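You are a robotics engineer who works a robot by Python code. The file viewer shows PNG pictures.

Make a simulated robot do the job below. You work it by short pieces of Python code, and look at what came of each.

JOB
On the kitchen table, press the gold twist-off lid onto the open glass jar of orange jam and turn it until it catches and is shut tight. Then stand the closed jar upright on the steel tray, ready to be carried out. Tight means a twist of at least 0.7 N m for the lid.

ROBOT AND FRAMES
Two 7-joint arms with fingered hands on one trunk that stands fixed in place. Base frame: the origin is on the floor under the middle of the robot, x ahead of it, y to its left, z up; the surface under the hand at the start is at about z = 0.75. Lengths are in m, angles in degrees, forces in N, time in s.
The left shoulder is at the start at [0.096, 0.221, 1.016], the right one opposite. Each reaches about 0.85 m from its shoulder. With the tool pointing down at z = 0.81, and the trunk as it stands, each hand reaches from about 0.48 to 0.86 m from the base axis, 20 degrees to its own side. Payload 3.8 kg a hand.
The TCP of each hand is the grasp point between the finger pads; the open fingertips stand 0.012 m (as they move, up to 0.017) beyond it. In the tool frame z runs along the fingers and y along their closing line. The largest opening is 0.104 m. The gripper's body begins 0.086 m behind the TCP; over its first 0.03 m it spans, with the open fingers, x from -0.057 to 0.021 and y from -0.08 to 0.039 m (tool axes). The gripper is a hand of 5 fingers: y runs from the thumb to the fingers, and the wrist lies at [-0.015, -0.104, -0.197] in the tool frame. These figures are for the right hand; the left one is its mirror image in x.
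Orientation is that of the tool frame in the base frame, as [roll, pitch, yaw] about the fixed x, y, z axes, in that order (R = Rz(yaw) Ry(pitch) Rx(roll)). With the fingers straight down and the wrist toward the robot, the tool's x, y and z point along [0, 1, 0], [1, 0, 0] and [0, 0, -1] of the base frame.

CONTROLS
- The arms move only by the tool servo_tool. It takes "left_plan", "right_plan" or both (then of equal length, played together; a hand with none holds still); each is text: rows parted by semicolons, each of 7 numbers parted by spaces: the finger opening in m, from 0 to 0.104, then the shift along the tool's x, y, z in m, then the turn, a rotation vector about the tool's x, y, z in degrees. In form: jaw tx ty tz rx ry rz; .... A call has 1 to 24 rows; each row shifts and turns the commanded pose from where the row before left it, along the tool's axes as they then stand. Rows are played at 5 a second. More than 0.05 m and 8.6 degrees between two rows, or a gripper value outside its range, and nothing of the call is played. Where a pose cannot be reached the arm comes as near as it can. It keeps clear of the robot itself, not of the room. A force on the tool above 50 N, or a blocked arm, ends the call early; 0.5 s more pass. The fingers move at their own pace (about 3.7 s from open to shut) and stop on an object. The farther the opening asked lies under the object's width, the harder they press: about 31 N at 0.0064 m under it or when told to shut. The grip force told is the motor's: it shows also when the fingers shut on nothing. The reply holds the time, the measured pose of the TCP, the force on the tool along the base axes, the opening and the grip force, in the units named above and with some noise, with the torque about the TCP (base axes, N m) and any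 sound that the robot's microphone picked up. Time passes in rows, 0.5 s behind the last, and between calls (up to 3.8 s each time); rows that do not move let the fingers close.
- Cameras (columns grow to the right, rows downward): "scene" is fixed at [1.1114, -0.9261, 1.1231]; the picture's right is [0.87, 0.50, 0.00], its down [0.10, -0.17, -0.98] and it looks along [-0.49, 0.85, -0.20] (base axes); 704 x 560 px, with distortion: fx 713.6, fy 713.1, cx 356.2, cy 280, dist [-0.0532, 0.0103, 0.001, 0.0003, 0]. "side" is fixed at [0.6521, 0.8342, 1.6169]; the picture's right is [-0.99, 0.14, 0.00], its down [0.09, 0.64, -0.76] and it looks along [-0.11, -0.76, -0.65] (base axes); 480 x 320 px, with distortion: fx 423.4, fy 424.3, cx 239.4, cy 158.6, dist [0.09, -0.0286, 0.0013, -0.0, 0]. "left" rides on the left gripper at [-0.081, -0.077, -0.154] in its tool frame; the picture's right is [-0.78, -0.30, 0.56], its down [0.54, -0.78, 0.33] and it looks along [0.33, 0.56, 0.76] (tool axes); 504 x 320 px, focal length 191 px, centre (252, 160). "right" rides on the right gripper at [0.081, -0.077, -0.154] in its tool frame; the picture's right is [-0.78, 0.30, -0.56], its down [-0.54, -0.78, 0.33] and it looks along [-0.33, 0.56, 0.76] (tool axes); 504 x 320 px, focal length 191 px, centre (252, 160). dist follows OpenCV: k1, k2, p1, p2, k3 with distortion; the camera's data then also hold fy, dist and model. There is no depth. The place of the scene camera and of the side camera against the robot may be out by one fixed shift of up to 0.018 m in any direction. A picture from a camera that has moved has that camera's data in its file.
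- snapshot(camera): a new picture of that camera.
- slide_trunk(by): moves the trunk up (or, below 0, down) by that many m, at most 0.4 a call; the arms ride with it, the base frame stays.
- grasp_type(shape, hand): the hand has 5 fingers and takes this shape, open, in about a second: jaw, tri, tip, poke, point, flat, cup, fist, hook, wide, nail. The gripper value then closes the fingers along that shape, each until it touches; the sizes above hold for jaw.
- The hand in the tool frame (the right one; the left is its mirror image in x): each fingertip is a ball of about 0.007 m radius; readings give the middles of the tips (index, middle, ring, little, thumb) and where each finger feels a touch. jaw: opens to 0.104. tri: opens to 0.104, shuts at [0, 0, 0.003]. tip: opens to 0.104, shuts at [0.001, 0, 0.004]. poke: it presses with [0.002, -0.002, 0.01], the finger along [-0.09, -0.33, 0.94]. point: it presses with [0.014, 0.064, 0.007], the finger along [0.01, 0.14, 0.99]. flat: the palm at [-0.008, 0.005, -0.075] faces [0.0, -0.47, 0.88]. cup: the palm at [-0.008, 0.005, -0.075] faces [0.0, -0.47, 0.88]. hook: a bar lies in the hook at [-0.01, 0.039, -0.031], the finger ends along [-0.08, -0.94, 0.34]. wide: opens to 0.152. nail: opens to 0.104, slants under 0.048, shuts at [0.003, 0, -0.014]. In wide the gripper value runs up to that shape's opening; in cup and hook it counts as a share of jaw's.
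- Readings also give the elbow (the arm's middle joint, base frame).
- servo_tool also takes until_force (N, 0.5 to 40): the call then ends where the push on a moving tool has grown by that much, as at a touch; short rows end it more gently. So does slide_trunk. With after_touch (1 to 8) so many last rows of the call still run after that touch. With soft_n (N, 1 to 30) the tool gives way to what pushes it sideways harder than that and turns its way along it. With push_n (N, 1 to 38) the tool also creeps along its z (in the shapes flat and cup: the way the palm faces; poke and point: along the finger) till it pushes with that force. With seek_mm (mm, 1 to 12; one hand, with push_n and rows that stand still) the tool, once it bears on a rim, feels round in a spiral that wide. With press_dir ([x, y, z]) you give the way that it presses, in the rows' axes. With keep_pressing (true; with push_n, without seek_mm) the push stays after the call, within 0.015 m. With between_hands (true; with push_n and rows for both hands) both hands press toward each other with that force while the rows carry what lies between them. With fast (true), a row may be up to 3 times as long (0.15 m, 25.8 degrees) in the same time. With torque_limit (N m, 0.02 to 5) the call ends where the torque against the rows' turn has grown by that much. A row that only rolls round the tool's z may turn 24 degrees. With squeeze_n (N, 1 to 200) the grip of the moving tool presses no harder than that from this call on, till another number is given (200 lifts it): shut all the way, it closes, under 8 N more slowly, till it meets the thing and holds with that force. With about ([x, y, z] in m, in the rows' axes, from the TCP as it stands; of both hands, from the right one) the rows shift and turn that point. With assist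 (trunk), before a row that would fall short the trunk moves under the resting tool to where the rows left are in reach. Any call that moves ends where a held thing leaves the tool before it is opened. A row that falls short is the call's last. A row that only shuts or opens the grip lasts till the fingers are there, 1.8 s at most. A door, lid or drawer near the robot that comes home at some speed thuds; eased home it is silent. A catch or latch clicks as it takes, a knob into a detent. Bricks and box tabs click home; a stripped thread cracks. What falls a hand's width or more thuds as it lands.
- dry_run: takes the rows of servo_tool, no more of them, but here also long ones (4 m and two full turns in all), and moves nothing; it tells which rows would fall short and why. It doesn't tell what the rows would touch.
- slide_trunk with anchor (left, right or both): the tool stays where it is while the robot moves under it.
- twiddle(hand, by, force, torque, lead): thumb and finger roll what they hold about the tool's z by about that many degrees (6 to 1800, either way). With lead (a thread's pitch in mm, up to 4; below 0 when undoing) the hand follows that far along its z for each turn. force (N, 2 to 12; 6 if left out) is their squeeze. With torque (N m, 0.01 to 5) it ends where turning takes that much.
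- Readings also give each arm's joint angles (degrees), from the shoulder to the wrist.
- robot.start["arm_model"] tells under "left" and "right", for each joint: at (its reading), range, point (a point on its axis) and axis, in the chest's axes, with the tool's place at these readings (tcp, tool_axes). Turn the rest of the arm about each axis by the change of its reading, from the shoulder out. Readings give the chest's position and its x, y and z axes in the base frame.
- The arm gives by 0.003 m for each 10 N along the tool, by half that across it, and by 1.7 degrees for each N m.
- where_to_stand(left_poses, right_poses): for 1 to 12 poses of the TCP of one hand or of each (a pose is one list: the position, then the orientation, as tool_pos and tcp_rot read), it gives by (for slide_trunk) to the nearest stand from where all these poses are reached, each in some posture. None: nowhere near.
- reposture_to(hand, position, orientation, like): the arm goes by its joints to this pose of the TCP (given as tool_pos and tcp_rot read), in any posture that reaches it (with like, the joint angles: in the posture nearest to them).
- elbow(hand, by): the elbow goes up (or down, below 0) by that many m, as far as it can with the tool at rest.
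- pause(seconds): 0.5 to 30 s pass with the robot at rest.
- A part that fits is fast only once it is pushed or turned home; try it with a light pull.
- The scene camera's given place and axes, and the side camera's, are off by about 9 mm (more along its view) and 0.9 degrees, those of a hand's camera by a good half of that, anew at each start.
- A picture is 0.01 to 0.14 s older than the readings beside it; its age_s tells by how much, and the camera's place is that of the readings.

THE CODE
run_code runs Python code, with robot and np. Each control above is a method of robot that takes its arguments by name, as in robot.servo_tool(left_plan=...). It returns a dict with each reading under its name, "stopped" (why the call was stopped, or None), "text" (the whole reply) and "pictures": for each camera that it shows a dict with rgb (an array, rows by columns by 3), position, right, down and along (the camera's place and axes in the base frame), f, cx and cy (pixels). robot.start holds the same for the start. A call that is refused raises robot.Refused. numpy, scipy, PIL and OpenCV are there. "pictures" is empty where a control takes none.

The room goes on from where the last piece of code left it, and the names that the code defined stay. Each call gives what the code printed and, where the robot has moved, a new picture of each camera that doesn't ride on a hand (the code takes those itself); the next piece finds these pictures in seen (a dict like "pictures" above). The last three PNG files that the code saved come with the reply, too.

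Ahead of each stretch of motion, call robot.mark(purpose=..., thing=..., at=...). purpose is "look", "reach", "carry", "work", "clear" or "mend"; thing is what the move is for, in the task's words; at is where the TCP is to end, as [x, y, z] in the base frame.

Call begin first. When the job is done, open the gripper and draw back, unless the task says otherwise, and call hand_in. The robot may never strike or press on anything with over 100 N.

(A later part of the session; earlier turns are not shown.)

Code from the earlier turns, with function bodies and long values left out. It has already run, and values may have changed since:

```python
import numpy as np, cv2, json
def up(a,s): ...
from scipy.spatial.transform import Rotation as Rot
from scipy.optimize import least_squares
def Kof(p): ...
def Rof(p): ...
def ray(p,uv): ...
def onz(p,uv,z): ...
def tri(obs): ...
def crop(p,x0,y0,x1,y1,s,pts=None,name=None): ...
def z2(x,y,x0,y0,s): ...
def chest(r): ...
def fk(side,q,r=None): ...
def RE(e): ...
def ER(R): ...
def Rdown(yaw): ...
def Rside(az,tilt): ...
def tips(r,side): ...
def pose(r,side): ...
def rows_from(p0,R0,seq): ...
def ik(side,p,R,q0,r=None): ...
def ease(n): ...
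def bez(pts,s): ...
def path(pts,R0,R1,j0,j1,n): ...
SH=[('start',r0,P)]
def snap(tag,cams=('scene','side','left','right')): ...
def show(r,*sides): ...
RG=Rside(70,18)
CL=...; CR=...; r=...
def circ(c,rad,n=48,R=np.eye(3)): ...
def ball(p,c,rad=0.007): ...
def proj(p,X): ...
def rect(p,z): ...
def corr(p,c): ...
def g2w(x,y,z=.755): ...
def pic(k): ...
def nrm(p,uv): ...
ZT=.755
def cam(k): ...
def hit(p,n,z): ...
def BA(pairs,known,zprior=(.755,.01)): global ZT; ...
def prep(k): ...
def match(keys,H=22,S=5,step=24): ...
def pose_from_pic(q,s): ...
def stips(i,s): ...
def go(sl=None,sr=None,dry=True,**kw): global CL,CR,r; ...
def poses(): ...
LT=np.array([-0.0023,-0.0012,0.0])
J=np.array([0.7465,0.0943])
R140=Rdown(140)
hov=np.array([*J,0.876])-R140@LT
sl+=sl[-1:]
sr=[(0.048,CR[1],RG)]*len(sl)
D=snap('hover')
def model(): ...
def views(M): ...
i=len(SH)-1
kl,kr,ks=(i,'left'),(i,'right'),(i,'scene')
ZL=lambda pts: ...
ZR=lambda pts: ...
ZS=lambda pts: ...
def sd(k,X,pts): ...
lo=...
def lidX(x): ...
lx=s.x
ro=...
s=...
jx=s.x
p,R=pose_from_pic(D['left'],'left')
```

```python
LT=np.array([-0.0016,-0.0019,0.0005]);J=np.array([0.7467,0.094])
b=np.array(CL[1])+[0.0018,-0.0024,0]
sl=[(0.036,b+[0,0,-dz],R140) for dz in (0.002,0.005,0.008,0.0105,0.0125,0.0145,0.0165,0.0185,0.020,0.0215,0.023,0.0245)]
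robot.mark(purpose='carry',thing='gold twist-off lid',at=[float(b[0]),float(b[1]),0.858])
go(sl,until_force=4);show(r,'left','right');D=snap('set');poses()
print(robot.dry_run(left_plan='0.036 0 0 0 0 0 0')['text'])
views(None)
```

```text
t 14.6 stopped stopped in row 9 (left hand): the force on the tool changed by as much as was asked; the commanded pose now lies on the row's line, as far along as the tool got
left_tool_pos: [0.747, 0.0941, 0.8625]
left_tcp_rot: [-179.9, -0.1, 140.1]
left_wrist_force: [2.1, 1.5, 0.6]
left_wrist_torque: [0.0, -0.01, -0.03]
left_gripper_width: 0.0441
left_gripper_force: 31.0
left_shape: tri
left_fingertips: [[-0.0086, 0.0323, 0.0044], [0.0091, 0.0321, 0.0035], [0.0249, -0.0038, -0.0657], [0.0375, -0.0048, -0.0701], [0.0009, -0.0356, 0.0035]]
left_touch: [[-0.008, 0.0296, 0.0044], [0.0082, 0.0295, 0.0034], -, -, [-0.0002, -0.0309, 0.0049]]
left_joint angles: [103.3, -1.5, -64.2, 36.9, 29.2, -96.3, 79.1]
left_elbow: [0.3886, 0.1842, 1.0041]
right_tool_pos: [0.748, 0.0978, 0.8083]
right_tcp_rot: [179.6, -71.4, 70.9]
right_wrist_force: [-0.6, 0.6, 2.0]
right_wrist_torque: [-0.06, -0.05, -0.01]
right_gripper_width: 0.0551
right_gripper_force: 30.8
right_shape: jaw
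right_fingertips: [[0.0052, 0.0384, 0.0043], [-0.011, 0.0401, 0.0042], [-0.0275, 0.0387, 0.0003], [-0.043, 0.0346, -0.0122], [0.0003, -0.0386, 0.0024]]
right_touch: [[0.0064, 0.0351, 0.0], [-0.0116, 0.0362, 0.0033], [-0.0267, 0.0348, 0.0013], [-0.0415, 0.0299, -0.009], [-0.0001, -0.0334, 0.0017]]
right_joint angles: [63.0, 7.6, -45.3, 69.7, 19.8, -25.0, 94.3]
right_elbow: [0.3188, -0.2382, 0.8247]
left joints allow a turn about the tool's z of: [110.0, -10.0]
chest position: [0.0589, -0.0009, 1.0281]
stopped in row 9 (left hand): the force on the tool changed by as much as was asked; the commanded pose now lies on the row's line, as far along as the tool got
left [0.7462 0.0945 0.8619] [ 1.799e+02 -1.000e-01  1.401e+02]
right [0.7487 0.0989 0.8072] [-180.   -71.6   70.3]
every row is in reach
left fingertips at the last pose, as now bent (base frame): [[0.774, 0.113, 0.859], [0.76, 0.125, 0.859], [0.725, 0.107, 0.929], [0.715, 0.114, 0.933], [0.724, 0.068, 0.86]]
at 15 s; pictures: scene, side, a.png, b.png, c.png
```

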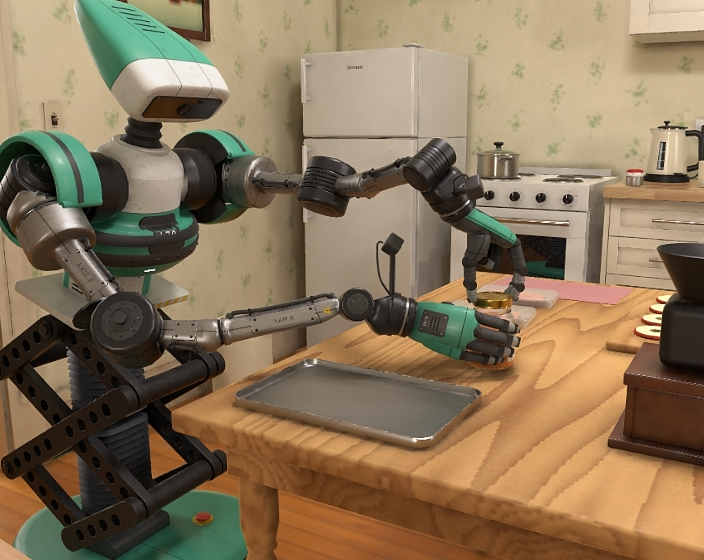

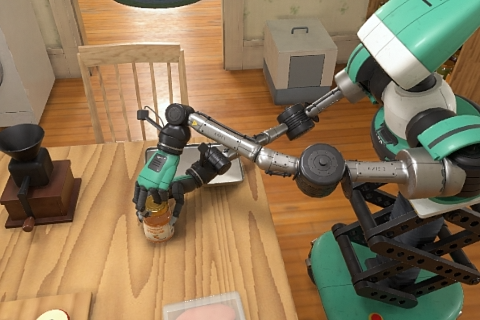

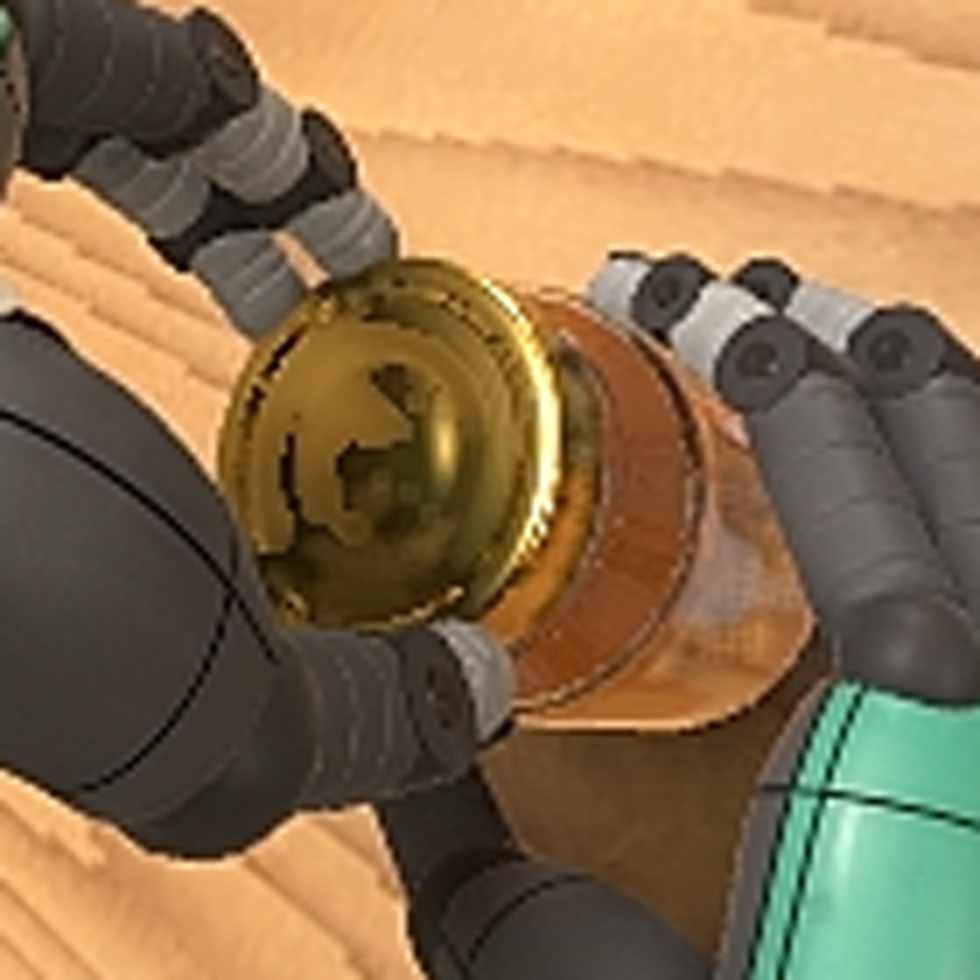

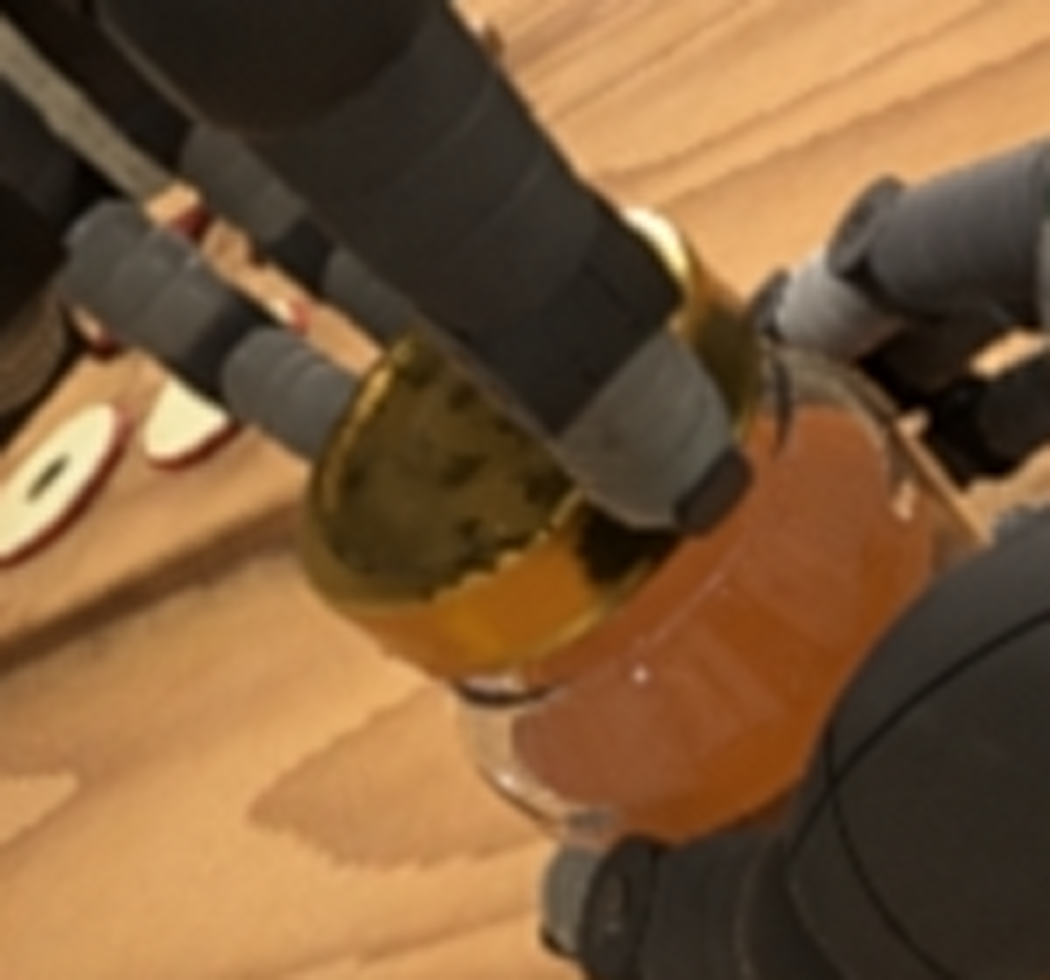

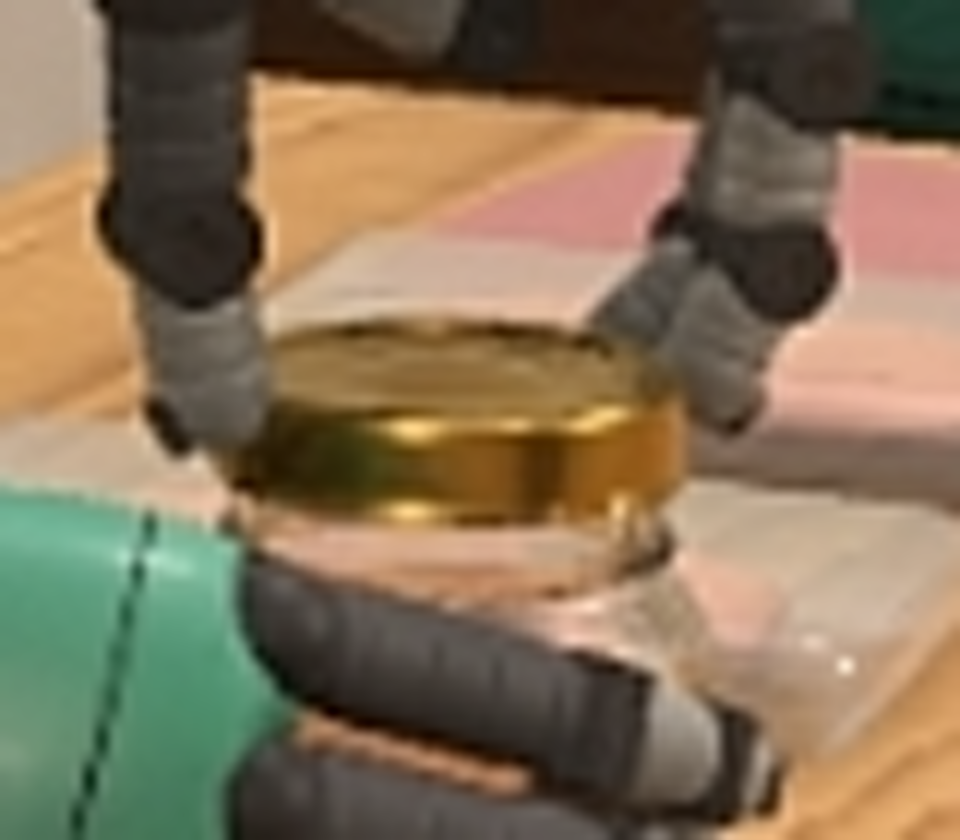

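```python
AB=[-0.001,-0.001,0.0]
robot.mark(purpose='work',thing='gold twist-off lid',at=[0.7467,0.0945,0.858])
plan='; '.join(['0.036 0 0.0003 0.001 0 0 0']+['0.036 0 0 0 0 0 0']*2+['0.036 0 0 0 0 0 2']+['0.036 0 0 0 0 0 4']*20)
r=robot.servo_tool(left_plan=plan,push_n=12,torque_limit=0.3,about=AB);show(r,'left','right');D=snap('turn1');poses();views(None)
```

```text
t 19.8 stopped None
left_tool_pos: [0.745, 0.0946, 0.8584]
left_tcp_rot: [-179.9, -0.1, 58.3]
left_wrist_force: [0.3, 2.8, 10.8]
left_wrist_torque: [0.18, 0.33, 0.04]
left_gripper_width: 0.0444
left_gripper_force: 30.8
left_shape: tri
left_fingertips: [[-0.0086, 0.0323, 0.0044], [0.0091, 0.0321, 0.0035], [0.0249, -0.0038, -0.0657], [0.0375, -0.0048, -0.0701], [0.0009, -0.0356, 0.0035]]
left_touch: [[-0.0078, 0.028, 0.0046], [0.0078, 0.0283, 0.0027], -, -, [0.0003, -0.0321, 0.0026]]
left_joint angles: [94.0, 17.9, -52.2, 55.9, 61.1, -71.8, -3.3]
left_elbow: [0.3779, 0.2883, 0.9659]
right_tool_pos: [0.7477, 0.0977, 0.8084]
right_tcp_rot: [179.6, -71.5, 70.6]
right_wrist_force: [0.8, -1.2, -0.2]
right_wrist_torque: [-0.1, -0.07, -0.07]
right_gripper_width: 0.0545
right_gripper_force: 31.1
right_shape: jaw
right_fingertips: [[0.0052, 0.0384, 0.0043], [-0.011, 0.0401, 0.0042], [-0.0278, 0.0382, 0.0002], [-0.043, 0.0346, -0.0122], [0.0003, -0.0386, 0.0024]]
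right_touch: [[0.0054, 0.0359, -0.0002], [-0.0113, 0.036, 0.0043], [-0.0282, 0.0353, -0.0003], [-0.042, 0.0301, -0.0093], [0.0004, -0.0337, 0.0025]]
right_joint angles: [62.8, 7.4, -45.1, 69.7, 19.4, -25.0, 94.4]
right_elbow: [0.3193, -0.2366, 0.8228]
left joints allow a turn about the tool's z of: [30.0, -90.0]
chest position: [0.0567, 0.0004, 1.0275]
left [0.749  0.0938 0.8586] [179.9  -0.   58.3]
right [0.748  0.0986 0.8071] [179.5 -71.6  70.6]
at 20 s; pictures: scene, side, a.png, b.png, c.png
```

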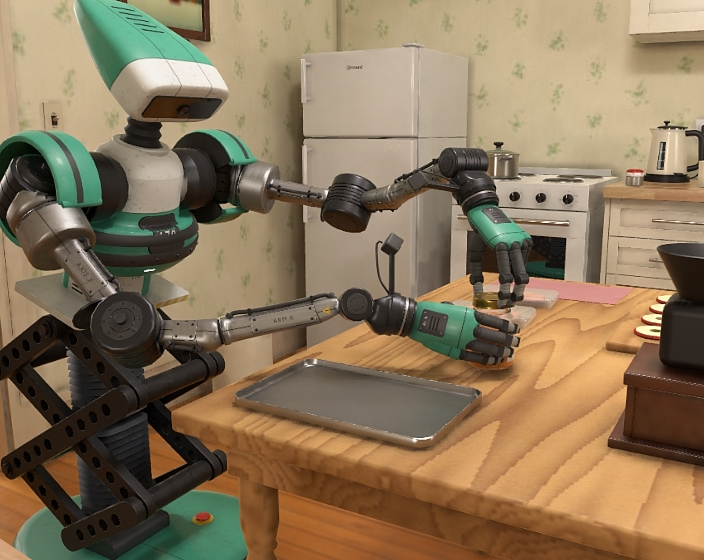

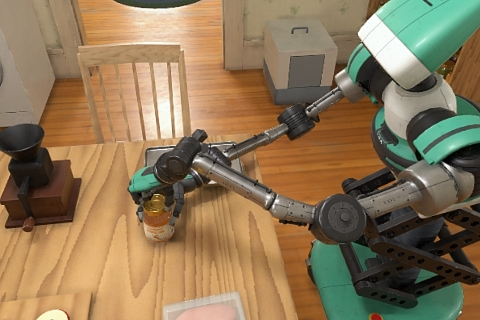

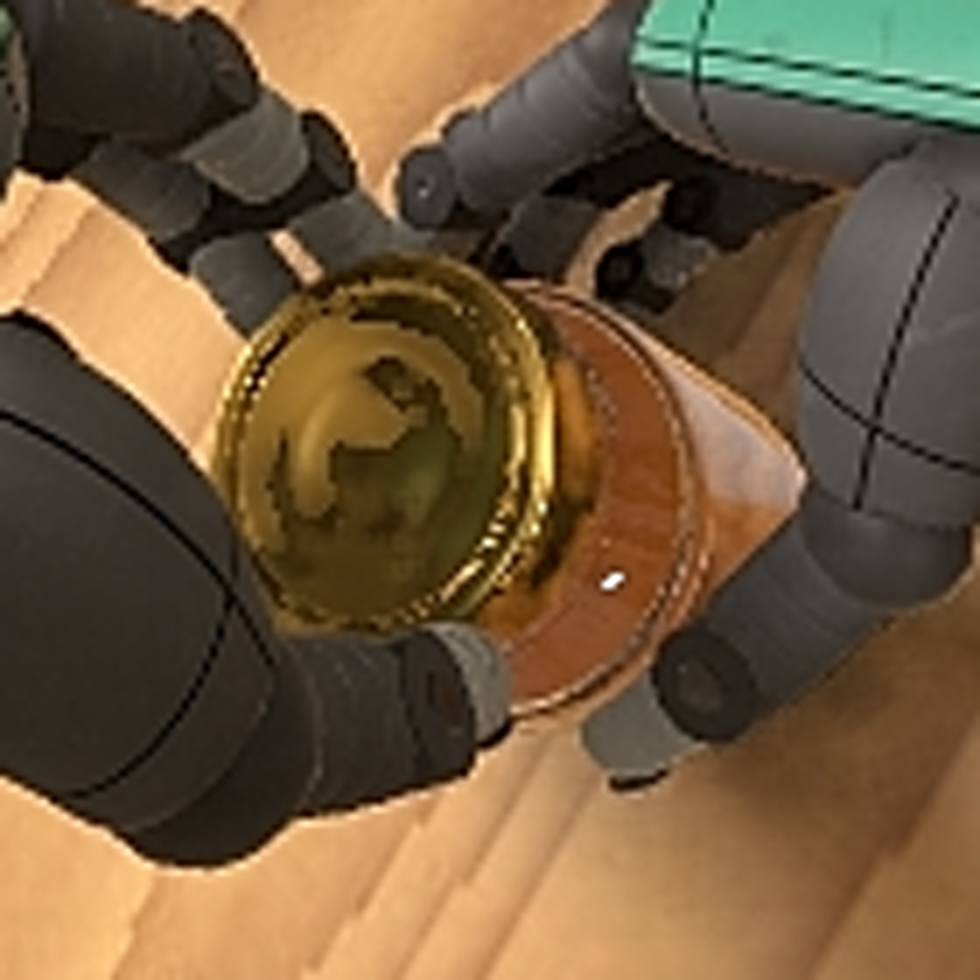

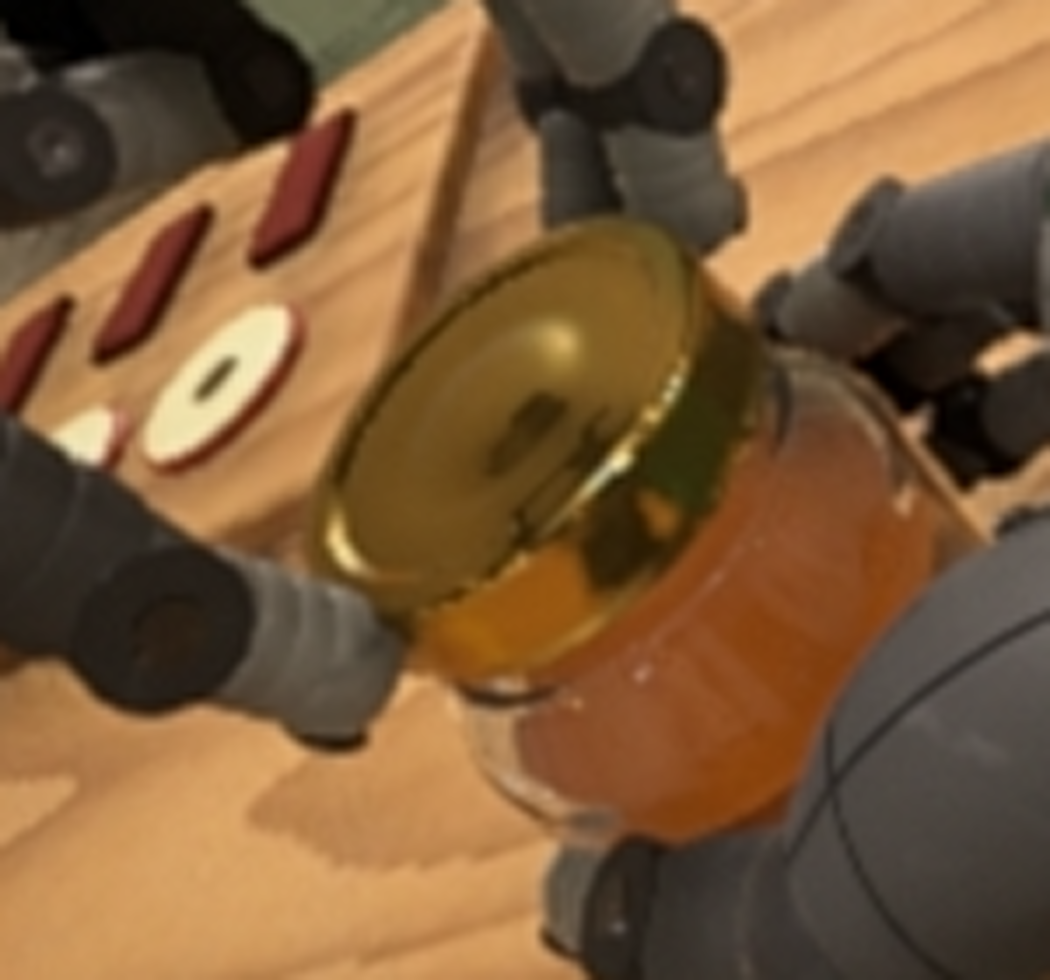

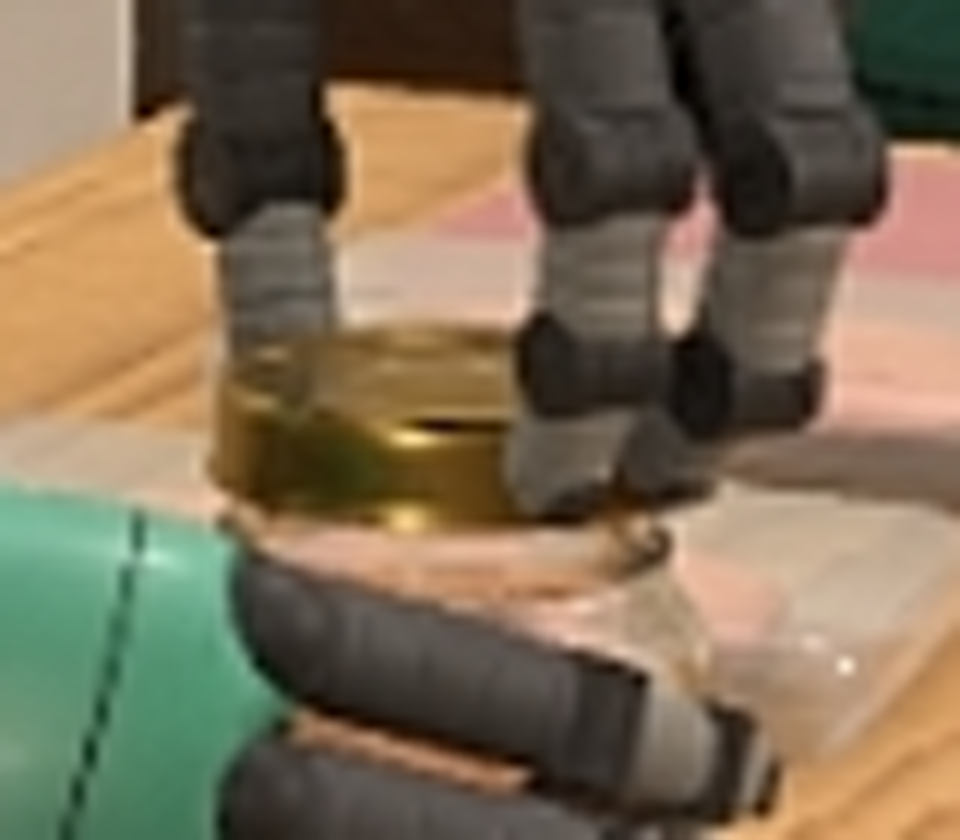

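```python
plan='; '.join(['0.036 0 0 0 0 0 4']*7)
print(robot.dry_run(left_plan=plan)['text'])
r=robot.servo_tool(left_plan=plan,push_n=12,torque_limit=0.3,about=AB);show(r,'left','right');D=snap('turn1b');poses();views(None)
```

```text
every row is in reach
left fingertips at the last pose, as now bent (base frame): [[0.756, 0.061, 0.848], [0.771, 0.07, 0.848], [0.767, 0.109, 0.918], [0.777, 0.116, 0.922], [0.73, 0.123, 0.849]]
t 21.8 stopped None
left_tool_pos: [0.7459, 0.0926, 0.8576]
left_tcp_rot: [-179.7, 0.0, 30.1]
left_wrist_force: [1.5, 2.7, 11.6]
left_wrist_torque: [0.14, 0.16, 0.04]
left_gripper_width: 0.0444
left_gripper_force: 31.8
left_shape: tri
left_fingertips: [[-0.0086, 0.0323, 0.0044], [0.0091, 0.0321, 0.0035], [0.0249, -0.0038, -0.0657], [0.0375, -0.0048, -0.0701], [0.0012, -0.035, 0.0035]]
left_touch: [[-0.0078, 0.028, 0.004], [0.0077, 0.0278, 0.0032], -, -, [0.0014, -0.0319, 0.0029]]
left_joint angles: [100.5, 8.7, -46.5, 30.0, 75.3, -77.3, -46.3]
left_elbow: [0.3872, 0.2467, 0.9987]
right_tool_pos: [0.7474, 0.0971, 0.8069]
right_tcp_rot: [179.1, -71.6, 71.1]
right_wrist_force: [-2.3, -2.7, 0.1]
right_wrist_torque: [-0.11, -0.03, -0.07]
right_gripper_width: 0.0545
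right_gripper_force: 31.1
right_shape: jaw
right_fingertips: [[0.0052, 0.0384, 0.0043], [-0.011, 0.0401, 0.0042], [-0.0278, 0.0382, 0.0002], [-0.0438, 0.0344, -0.0121], [0.0003, -0.0386, 0.0024]]
right_touch: [[0.005, 0.0355, 0.0001], [-0.0106, 0.0364, 0.0044], [-0.0269, 0.0349, 0.0003], [-0.0415, 0.0303, -0.0094], [-0.0001, -0.0335, 0.0019]]
right_joint angles: [62.8, 7.5, -45.1, 69.8, 19.5, -25.0, 94.4]
right_elbow: [0.3204, -0.2417, 0.8247]
left joints allow a turn about the tool's z of: [0.0, -110.0]
chest position: [0.057, 0.0001, 1.0274]
left [0.7483 0.0918 0.8579] [-180.    -0.    30.1]
right [0.7477 0.0977 0.8074] [179.8 -71.5  70.4]
at 22 s; pictures: scene, side, a.png, b.png, c.png
```

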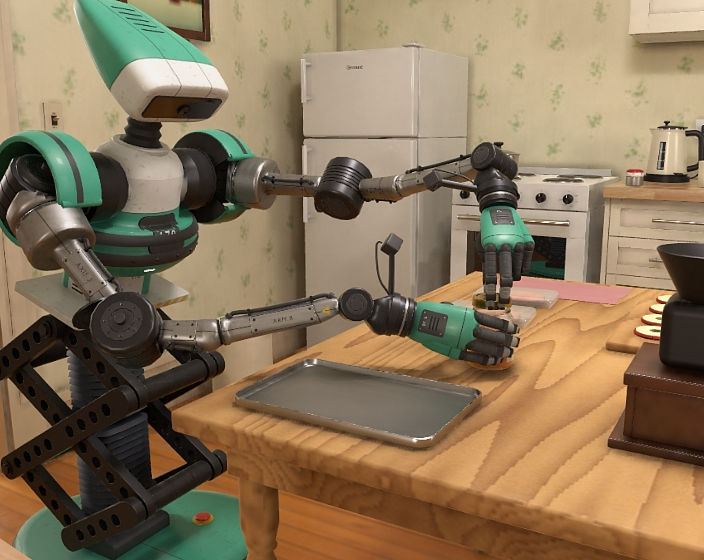

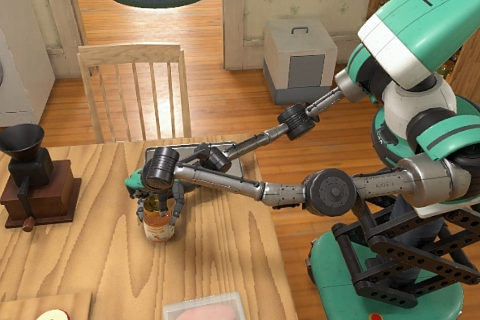

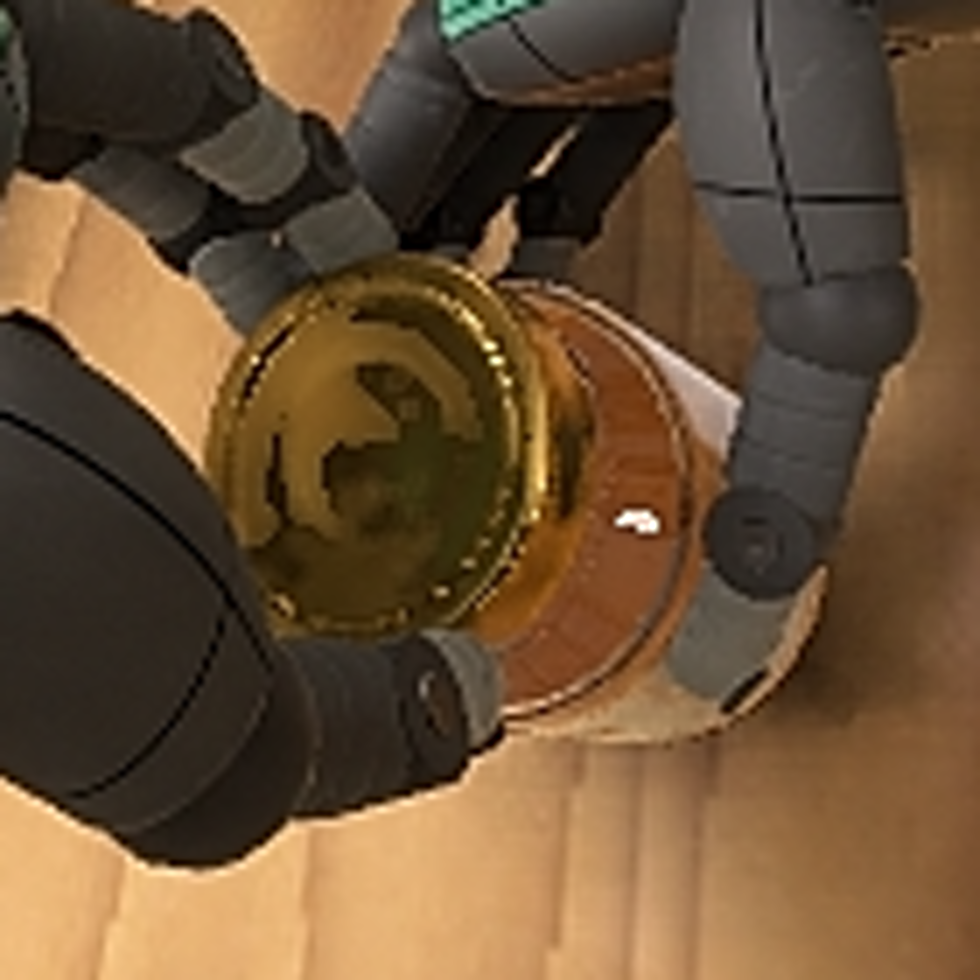

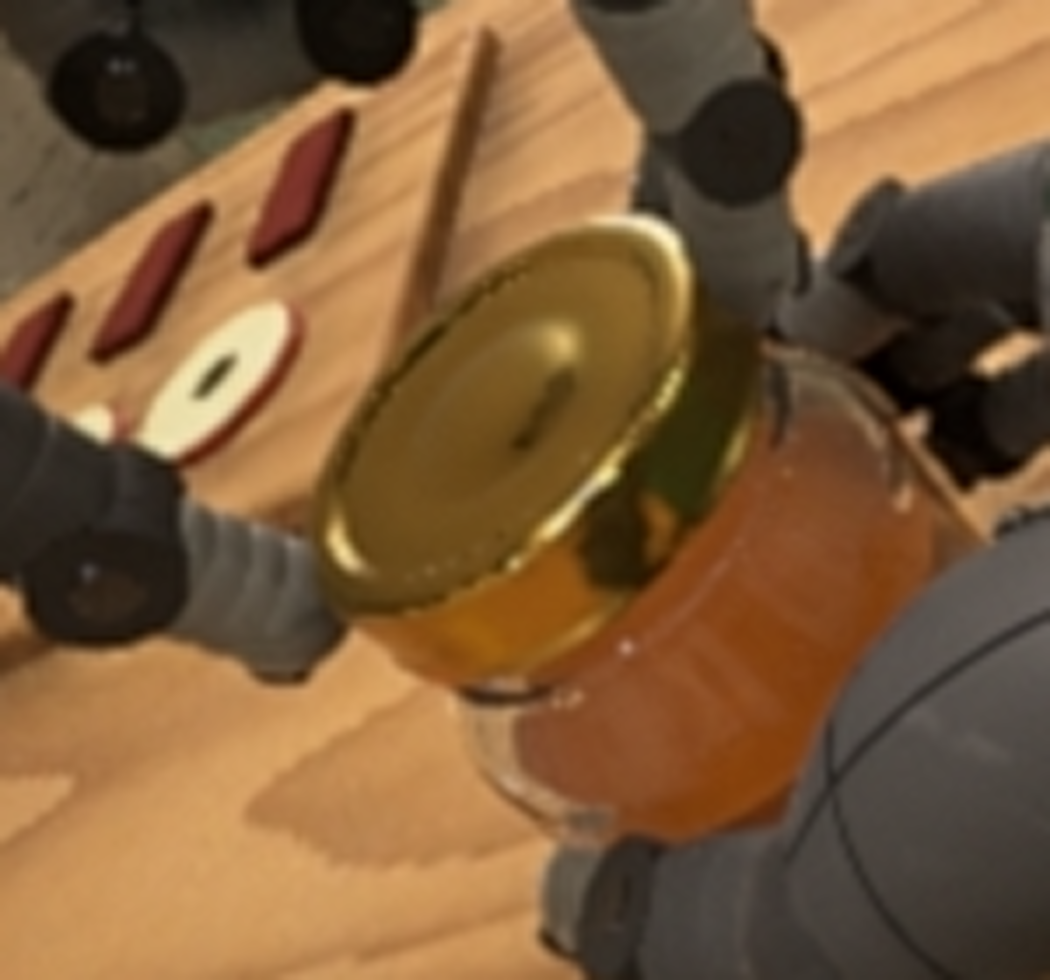

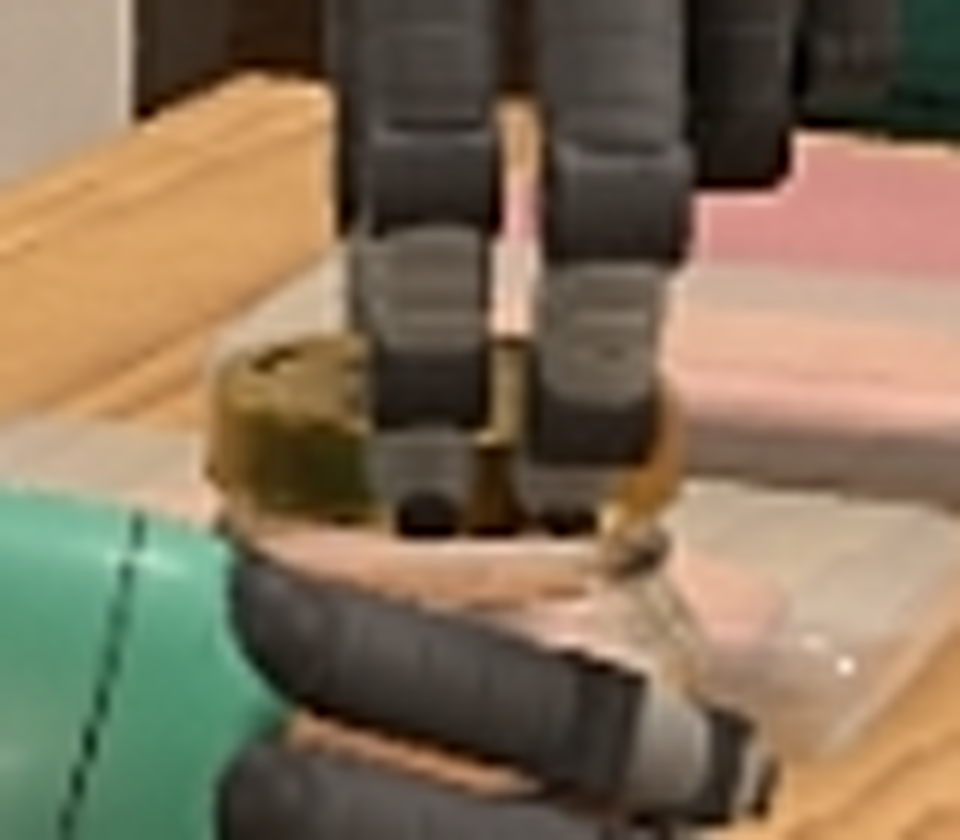

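```python
import re,ast
def cmdpose(side,R):
    # commanded TCP, read back from dry runs (moves nothing)
    ft=np.array(r[side+'_fingertips']);o=[]
    for e in (-0.00033,0,0.00033):
        d=R.T@np.full(3,e)
        t=robot.dry_run(**{side+'_plan':'0.05 %.5f %.5f %.5f 0 0 0'%tuple(d)})['text']
        T=np.array(ast.literal_eval(re.search(side+r' fingertips.*: (\[\[.*\]\])',t).group(1)))
        o.append((T-ft@R.T).mean(0)-e)
    return np.mean(o,0)
def rewind(yaw_now,target,yaw_to=140):
    global r
    R=Rdown(yaw_now);c=cmdpose('left',R);d=R.T@(np.array(target)-c);print('cmd',c.round(4),d.round(4))
    w=np.diff(np.r_[0,ease(9)])*(yaw_now-yaw_to)
    rows=['0.05 0 0 %.5f 0 0 0'%d[2],'0.075 0 0 0 0 0 0']+['0.075 %.5f %.5f 0 0 0 %.3f'%(d[0],d[1],w[0])]+['0.075 0 0 0 0 0 %.3f'%a for a in w[1:]]
    t=robot.dry_run(left_plan='; '.join(rows))['text']
    if 'every row is in reach' not in t: raise RuntimeError(t)
    robot.mark(purpose='work',thing='gold twist-off lid',at=list(target))
    r=robot.servo_tool(left_plan='; '.join(rows))
rewind(30,[0.7470,0.0938,0.857]);show(r,'left','right');D=snap('rew1');poses();views(None)
```

```text
cmd [0.7473 0.0923 0.8515] [ 0.0005 -0.0015 -0.0055]
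t 25.3 stopped None
left_tool_pos: [0.7463, 0.0921, 0.8565]
left_tcp_rot: [180.0, 0.1, 140.1]
left_wrist_force: [-1.0, 0.5, -0.8]
left_wrist_torque: [0.03, -0.03, 0.01]
left_gripper_width: 0.075
left_gripper_force: 0.1
left_shape: tri
left_fingertips: [[-0.0092, 0.0438, 0.0036], [0.009, 0.0452, 0.0042], [0.025, -0.0069, -0.0547], [0.0362, -0.008, -0.0621], [-0.0002, -0.0464, 0.0039]]
left_joint angles: [102.2, -1.5, -63.5, 37.4, 28.0, -96.1, 79.4]
left_elbow: [0.3884, 0.1857, 0.9994]
right_tool_pos: [0.7475, 0.0977, 0.8069]
right_tcp_rot: [179.4, -71.6, 70.9]
right_wrist_force: [1.7, 0.2, -0.3]
right_wrist_torque: [-0.11, -0.08, -0.02]
right_gripper_width: 0.0545
right_gripper_force: 31.0
right_shape: jaw
right_fingertips: [[0.0052, 0.0384, 0.0043], [-0.011, 0.0401, 0.0042], [-0.0268, 0.0389, 0.0004], [-0.044, 0.0342, -0.0121], [0.0003, -0.0386, 0.0024]]
right_touch: [[0.006, 0.0349, -0.0005], [-0.0109, 0.0356, 0.004], [-0.0268, 0.0339, 0.0011], -, [0.0005, -0.034, 0.0019]]
right_joint angles: [62.9, 7.5, -45.2, 69.6, 19.8, -24.9, 94.3]
right_elbow: [0.3178, -0.2371, 0.827]
left joints allow a turn about the tool's z of: [110.0, -10.0]
chest position: [0.0584, -0.0005, 1.0279]
left [0.7462 0.0939 0.8556] [1.799e+02 1.000e-01 1.402e+02]
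right [0.7484 0.0977 0.8075] [-179.9  -71.6   70.2]
at 25 s; pictures: scene, side, a.png, b.png, c.png
```

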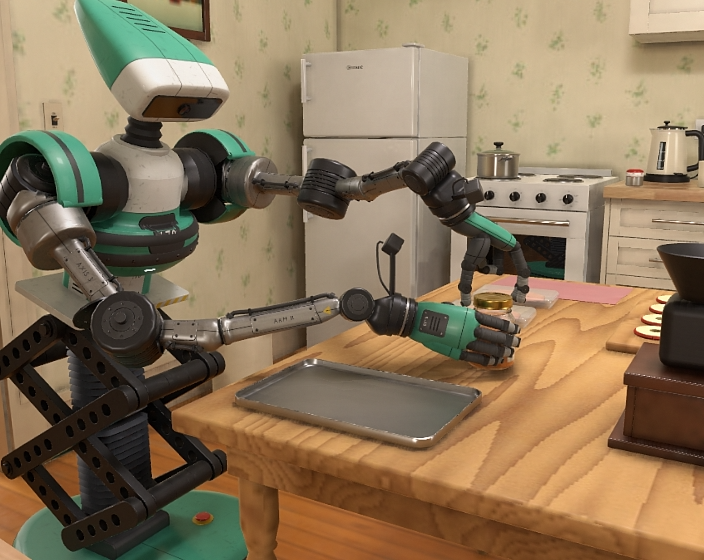

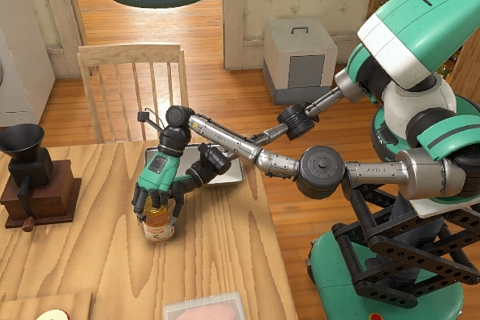

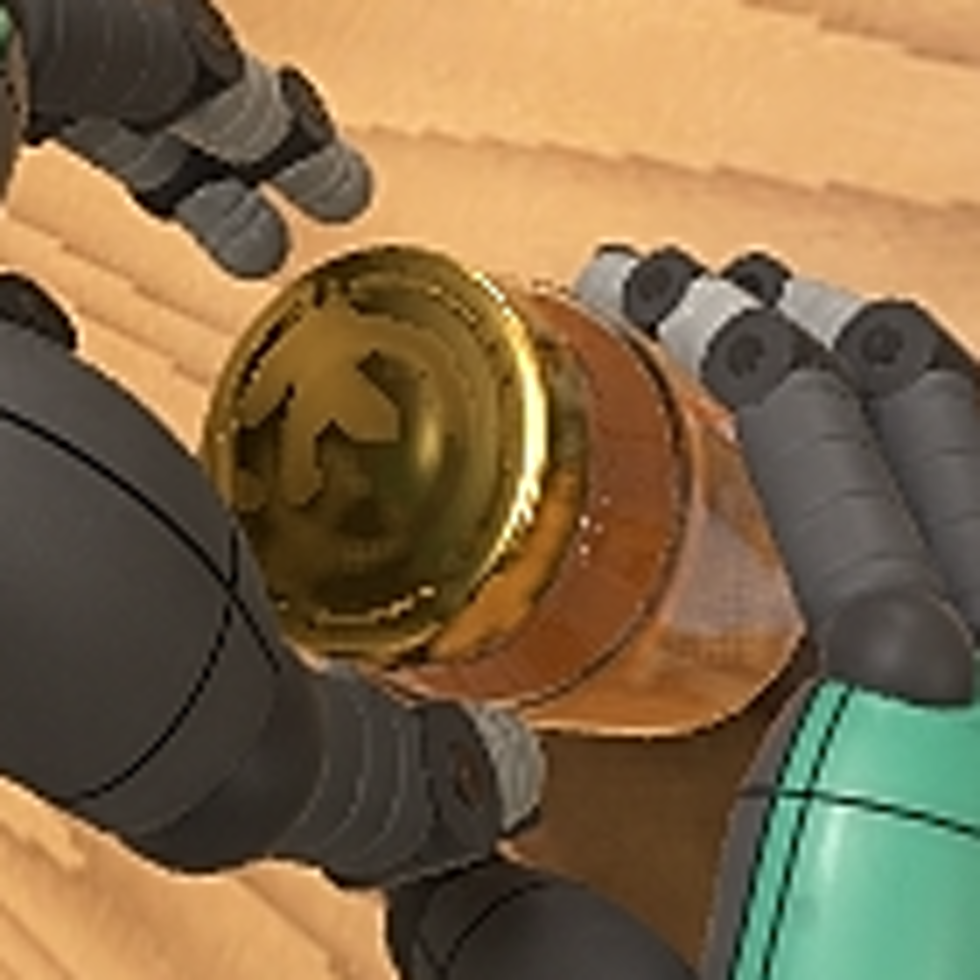

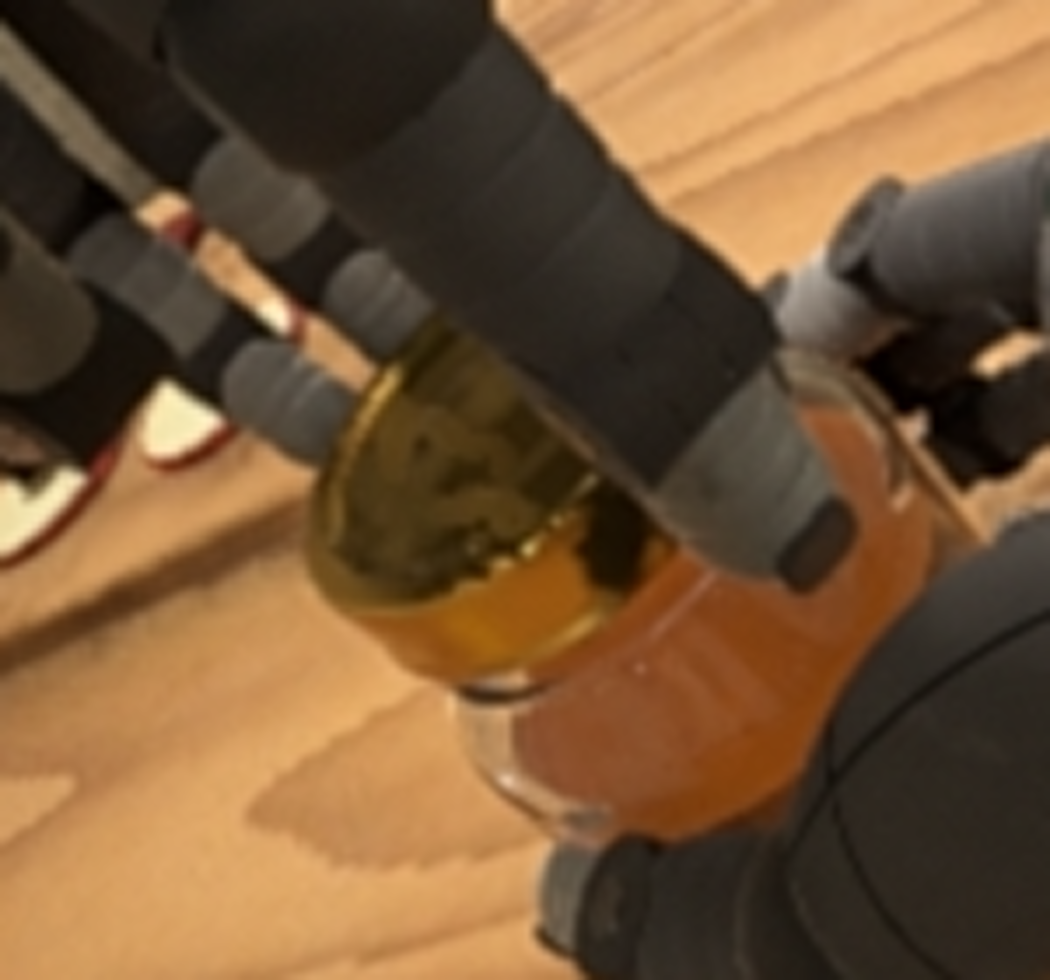

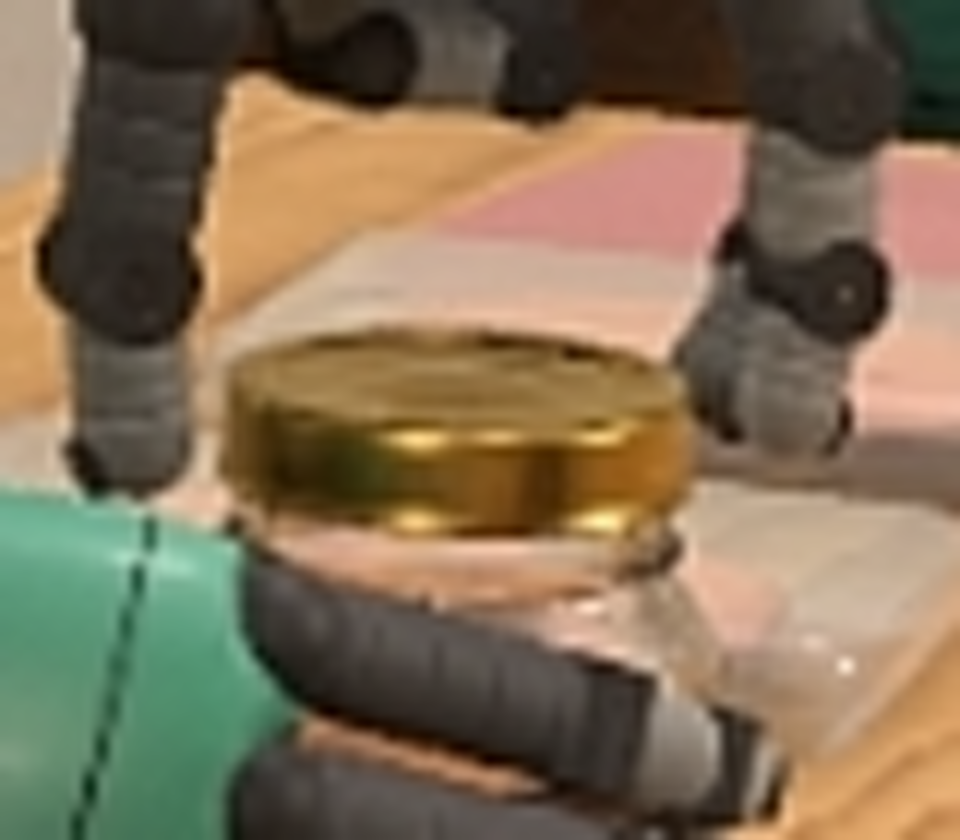

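```python
r=robot.servo_tool(left_plan='0.066 0 0.0012 -0.0012 0 0 0; 0.036 0 0 0 0 0 0');show(r,'left_w','left_g','left_t','left_m')
AB=[-0.0003,-0.0005,0]
plan='; '.join(['0.036 0 0 0.001 0 0 2']+['0.036 0 0 0 0 0 %.3f'%(108/23)]*23)
if r['left_gripper_force']>15:
    r=robot.servo_tool(left_plan=plan,push_n=10,torque_limit=0.3,about=AB);show(r,'left','right');D=snap('turn2');poses();views(None)
```

```text
t 26.8 stopped None
left_tool_pos: [0.7476, 0.0937, 0.8566]
left_tcp_rot: [-179.9, 0.0, 140.0]
left_wrist_force: [-0.2, -1.6, 0.1]
left_wrist_torque: [-0.15, 0.05, 0.04]
left_gripper_width: 0.0446
left_gripper_force: 30.6
left_touch: [[-0.0079, 0.029, 0.0037], [0.0082, 0.0291, 0.0041], -, -, [0.0003, -0.0294, 0.0037]]
left joints allow a turn about the tool's z of: [110.0, 0.0]
chest position: [0.0586, -0.0007, 1.0277]
t 32.2 stopped None
left_tool_pos: [0.7489, 0.0935, 0.8559]
left_tcp_rot: [179.8, -0.2, 30.1]
left_wrist_force: [-3.6, -0.8, 10.5]
left_wrist_torque: [0.03, 0.05, 0.08]
left_gripper_width: 0.044
left_gripper_force: 31.1
left_shape: tri
left_fingertips: [[-0.0103, 0.0323, 0.0046], [0.0073, 0.0317, 0.0039], [0.0251, -0.0039, -0.0658], [0.0362, -0.0049, -0.0709], [0.0002, -0.0352, 0.0033]]
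left_touch: [[-0.0073, 0.0282, 0.0039], [0.0084, 0.0274, 0.0045], -, -, [-0.0003, -0.0305, 0.0034]]
left_joint angles: [100.0, 8.7, -45.8, 30.1, 74.6, -76.9, -46.5]
left_elbow: [0.3892, 0.2446, 0.9976]
right_tool_pos: [0.7477, 0.0976, 0.807]
right_tcp_rot: [179.4, -71.6, 70.8]
right_wrist_force: [3.5, -0.4, 0.8]
right_wrist_torque: [-0.12, 0.0, -0.02]
right_gripper_width: 0.0548
right_gripper_force: 31.0
right_shape: jaw
right_fingertips: [[0.0052, 0.0384, 0.0043], [-0.011, 0.0401, 0.0042], [-0.0268, 0.0389, 0.0004], [-0.0431, 0.035, -0.0134], [0.0003, -0.0387, 0.0034]]
right_touch: [[0.0064, 0.0355, 0.0008], [-0.0112, 0.0361, 0.0039], [-0.0268, 0.0351, 0.0017], [-0.0417, 0.0302, -0.0095], [-0.0004, -0.0339, 0.0017]]
right_joint angles: [63.0, 7.4, -45.2, 69.4, 19.7, -24.9, 94.2]
right_elbow: [0.3194, -0.2383, 0.8277]
left joints allow a turn about the tool's z of: [0.0, -110.0]
chest position: [0.0585, 0.0008, 1.0277]
left [0.7497 0.0922 0.8555] [179.9  -0.2  30.4]
right [0.7488 0.0991 0.8075] [-179.9  -71.7   70. ]
at 32 s; pictures: scene, side, a.png, b.png, c.png
```

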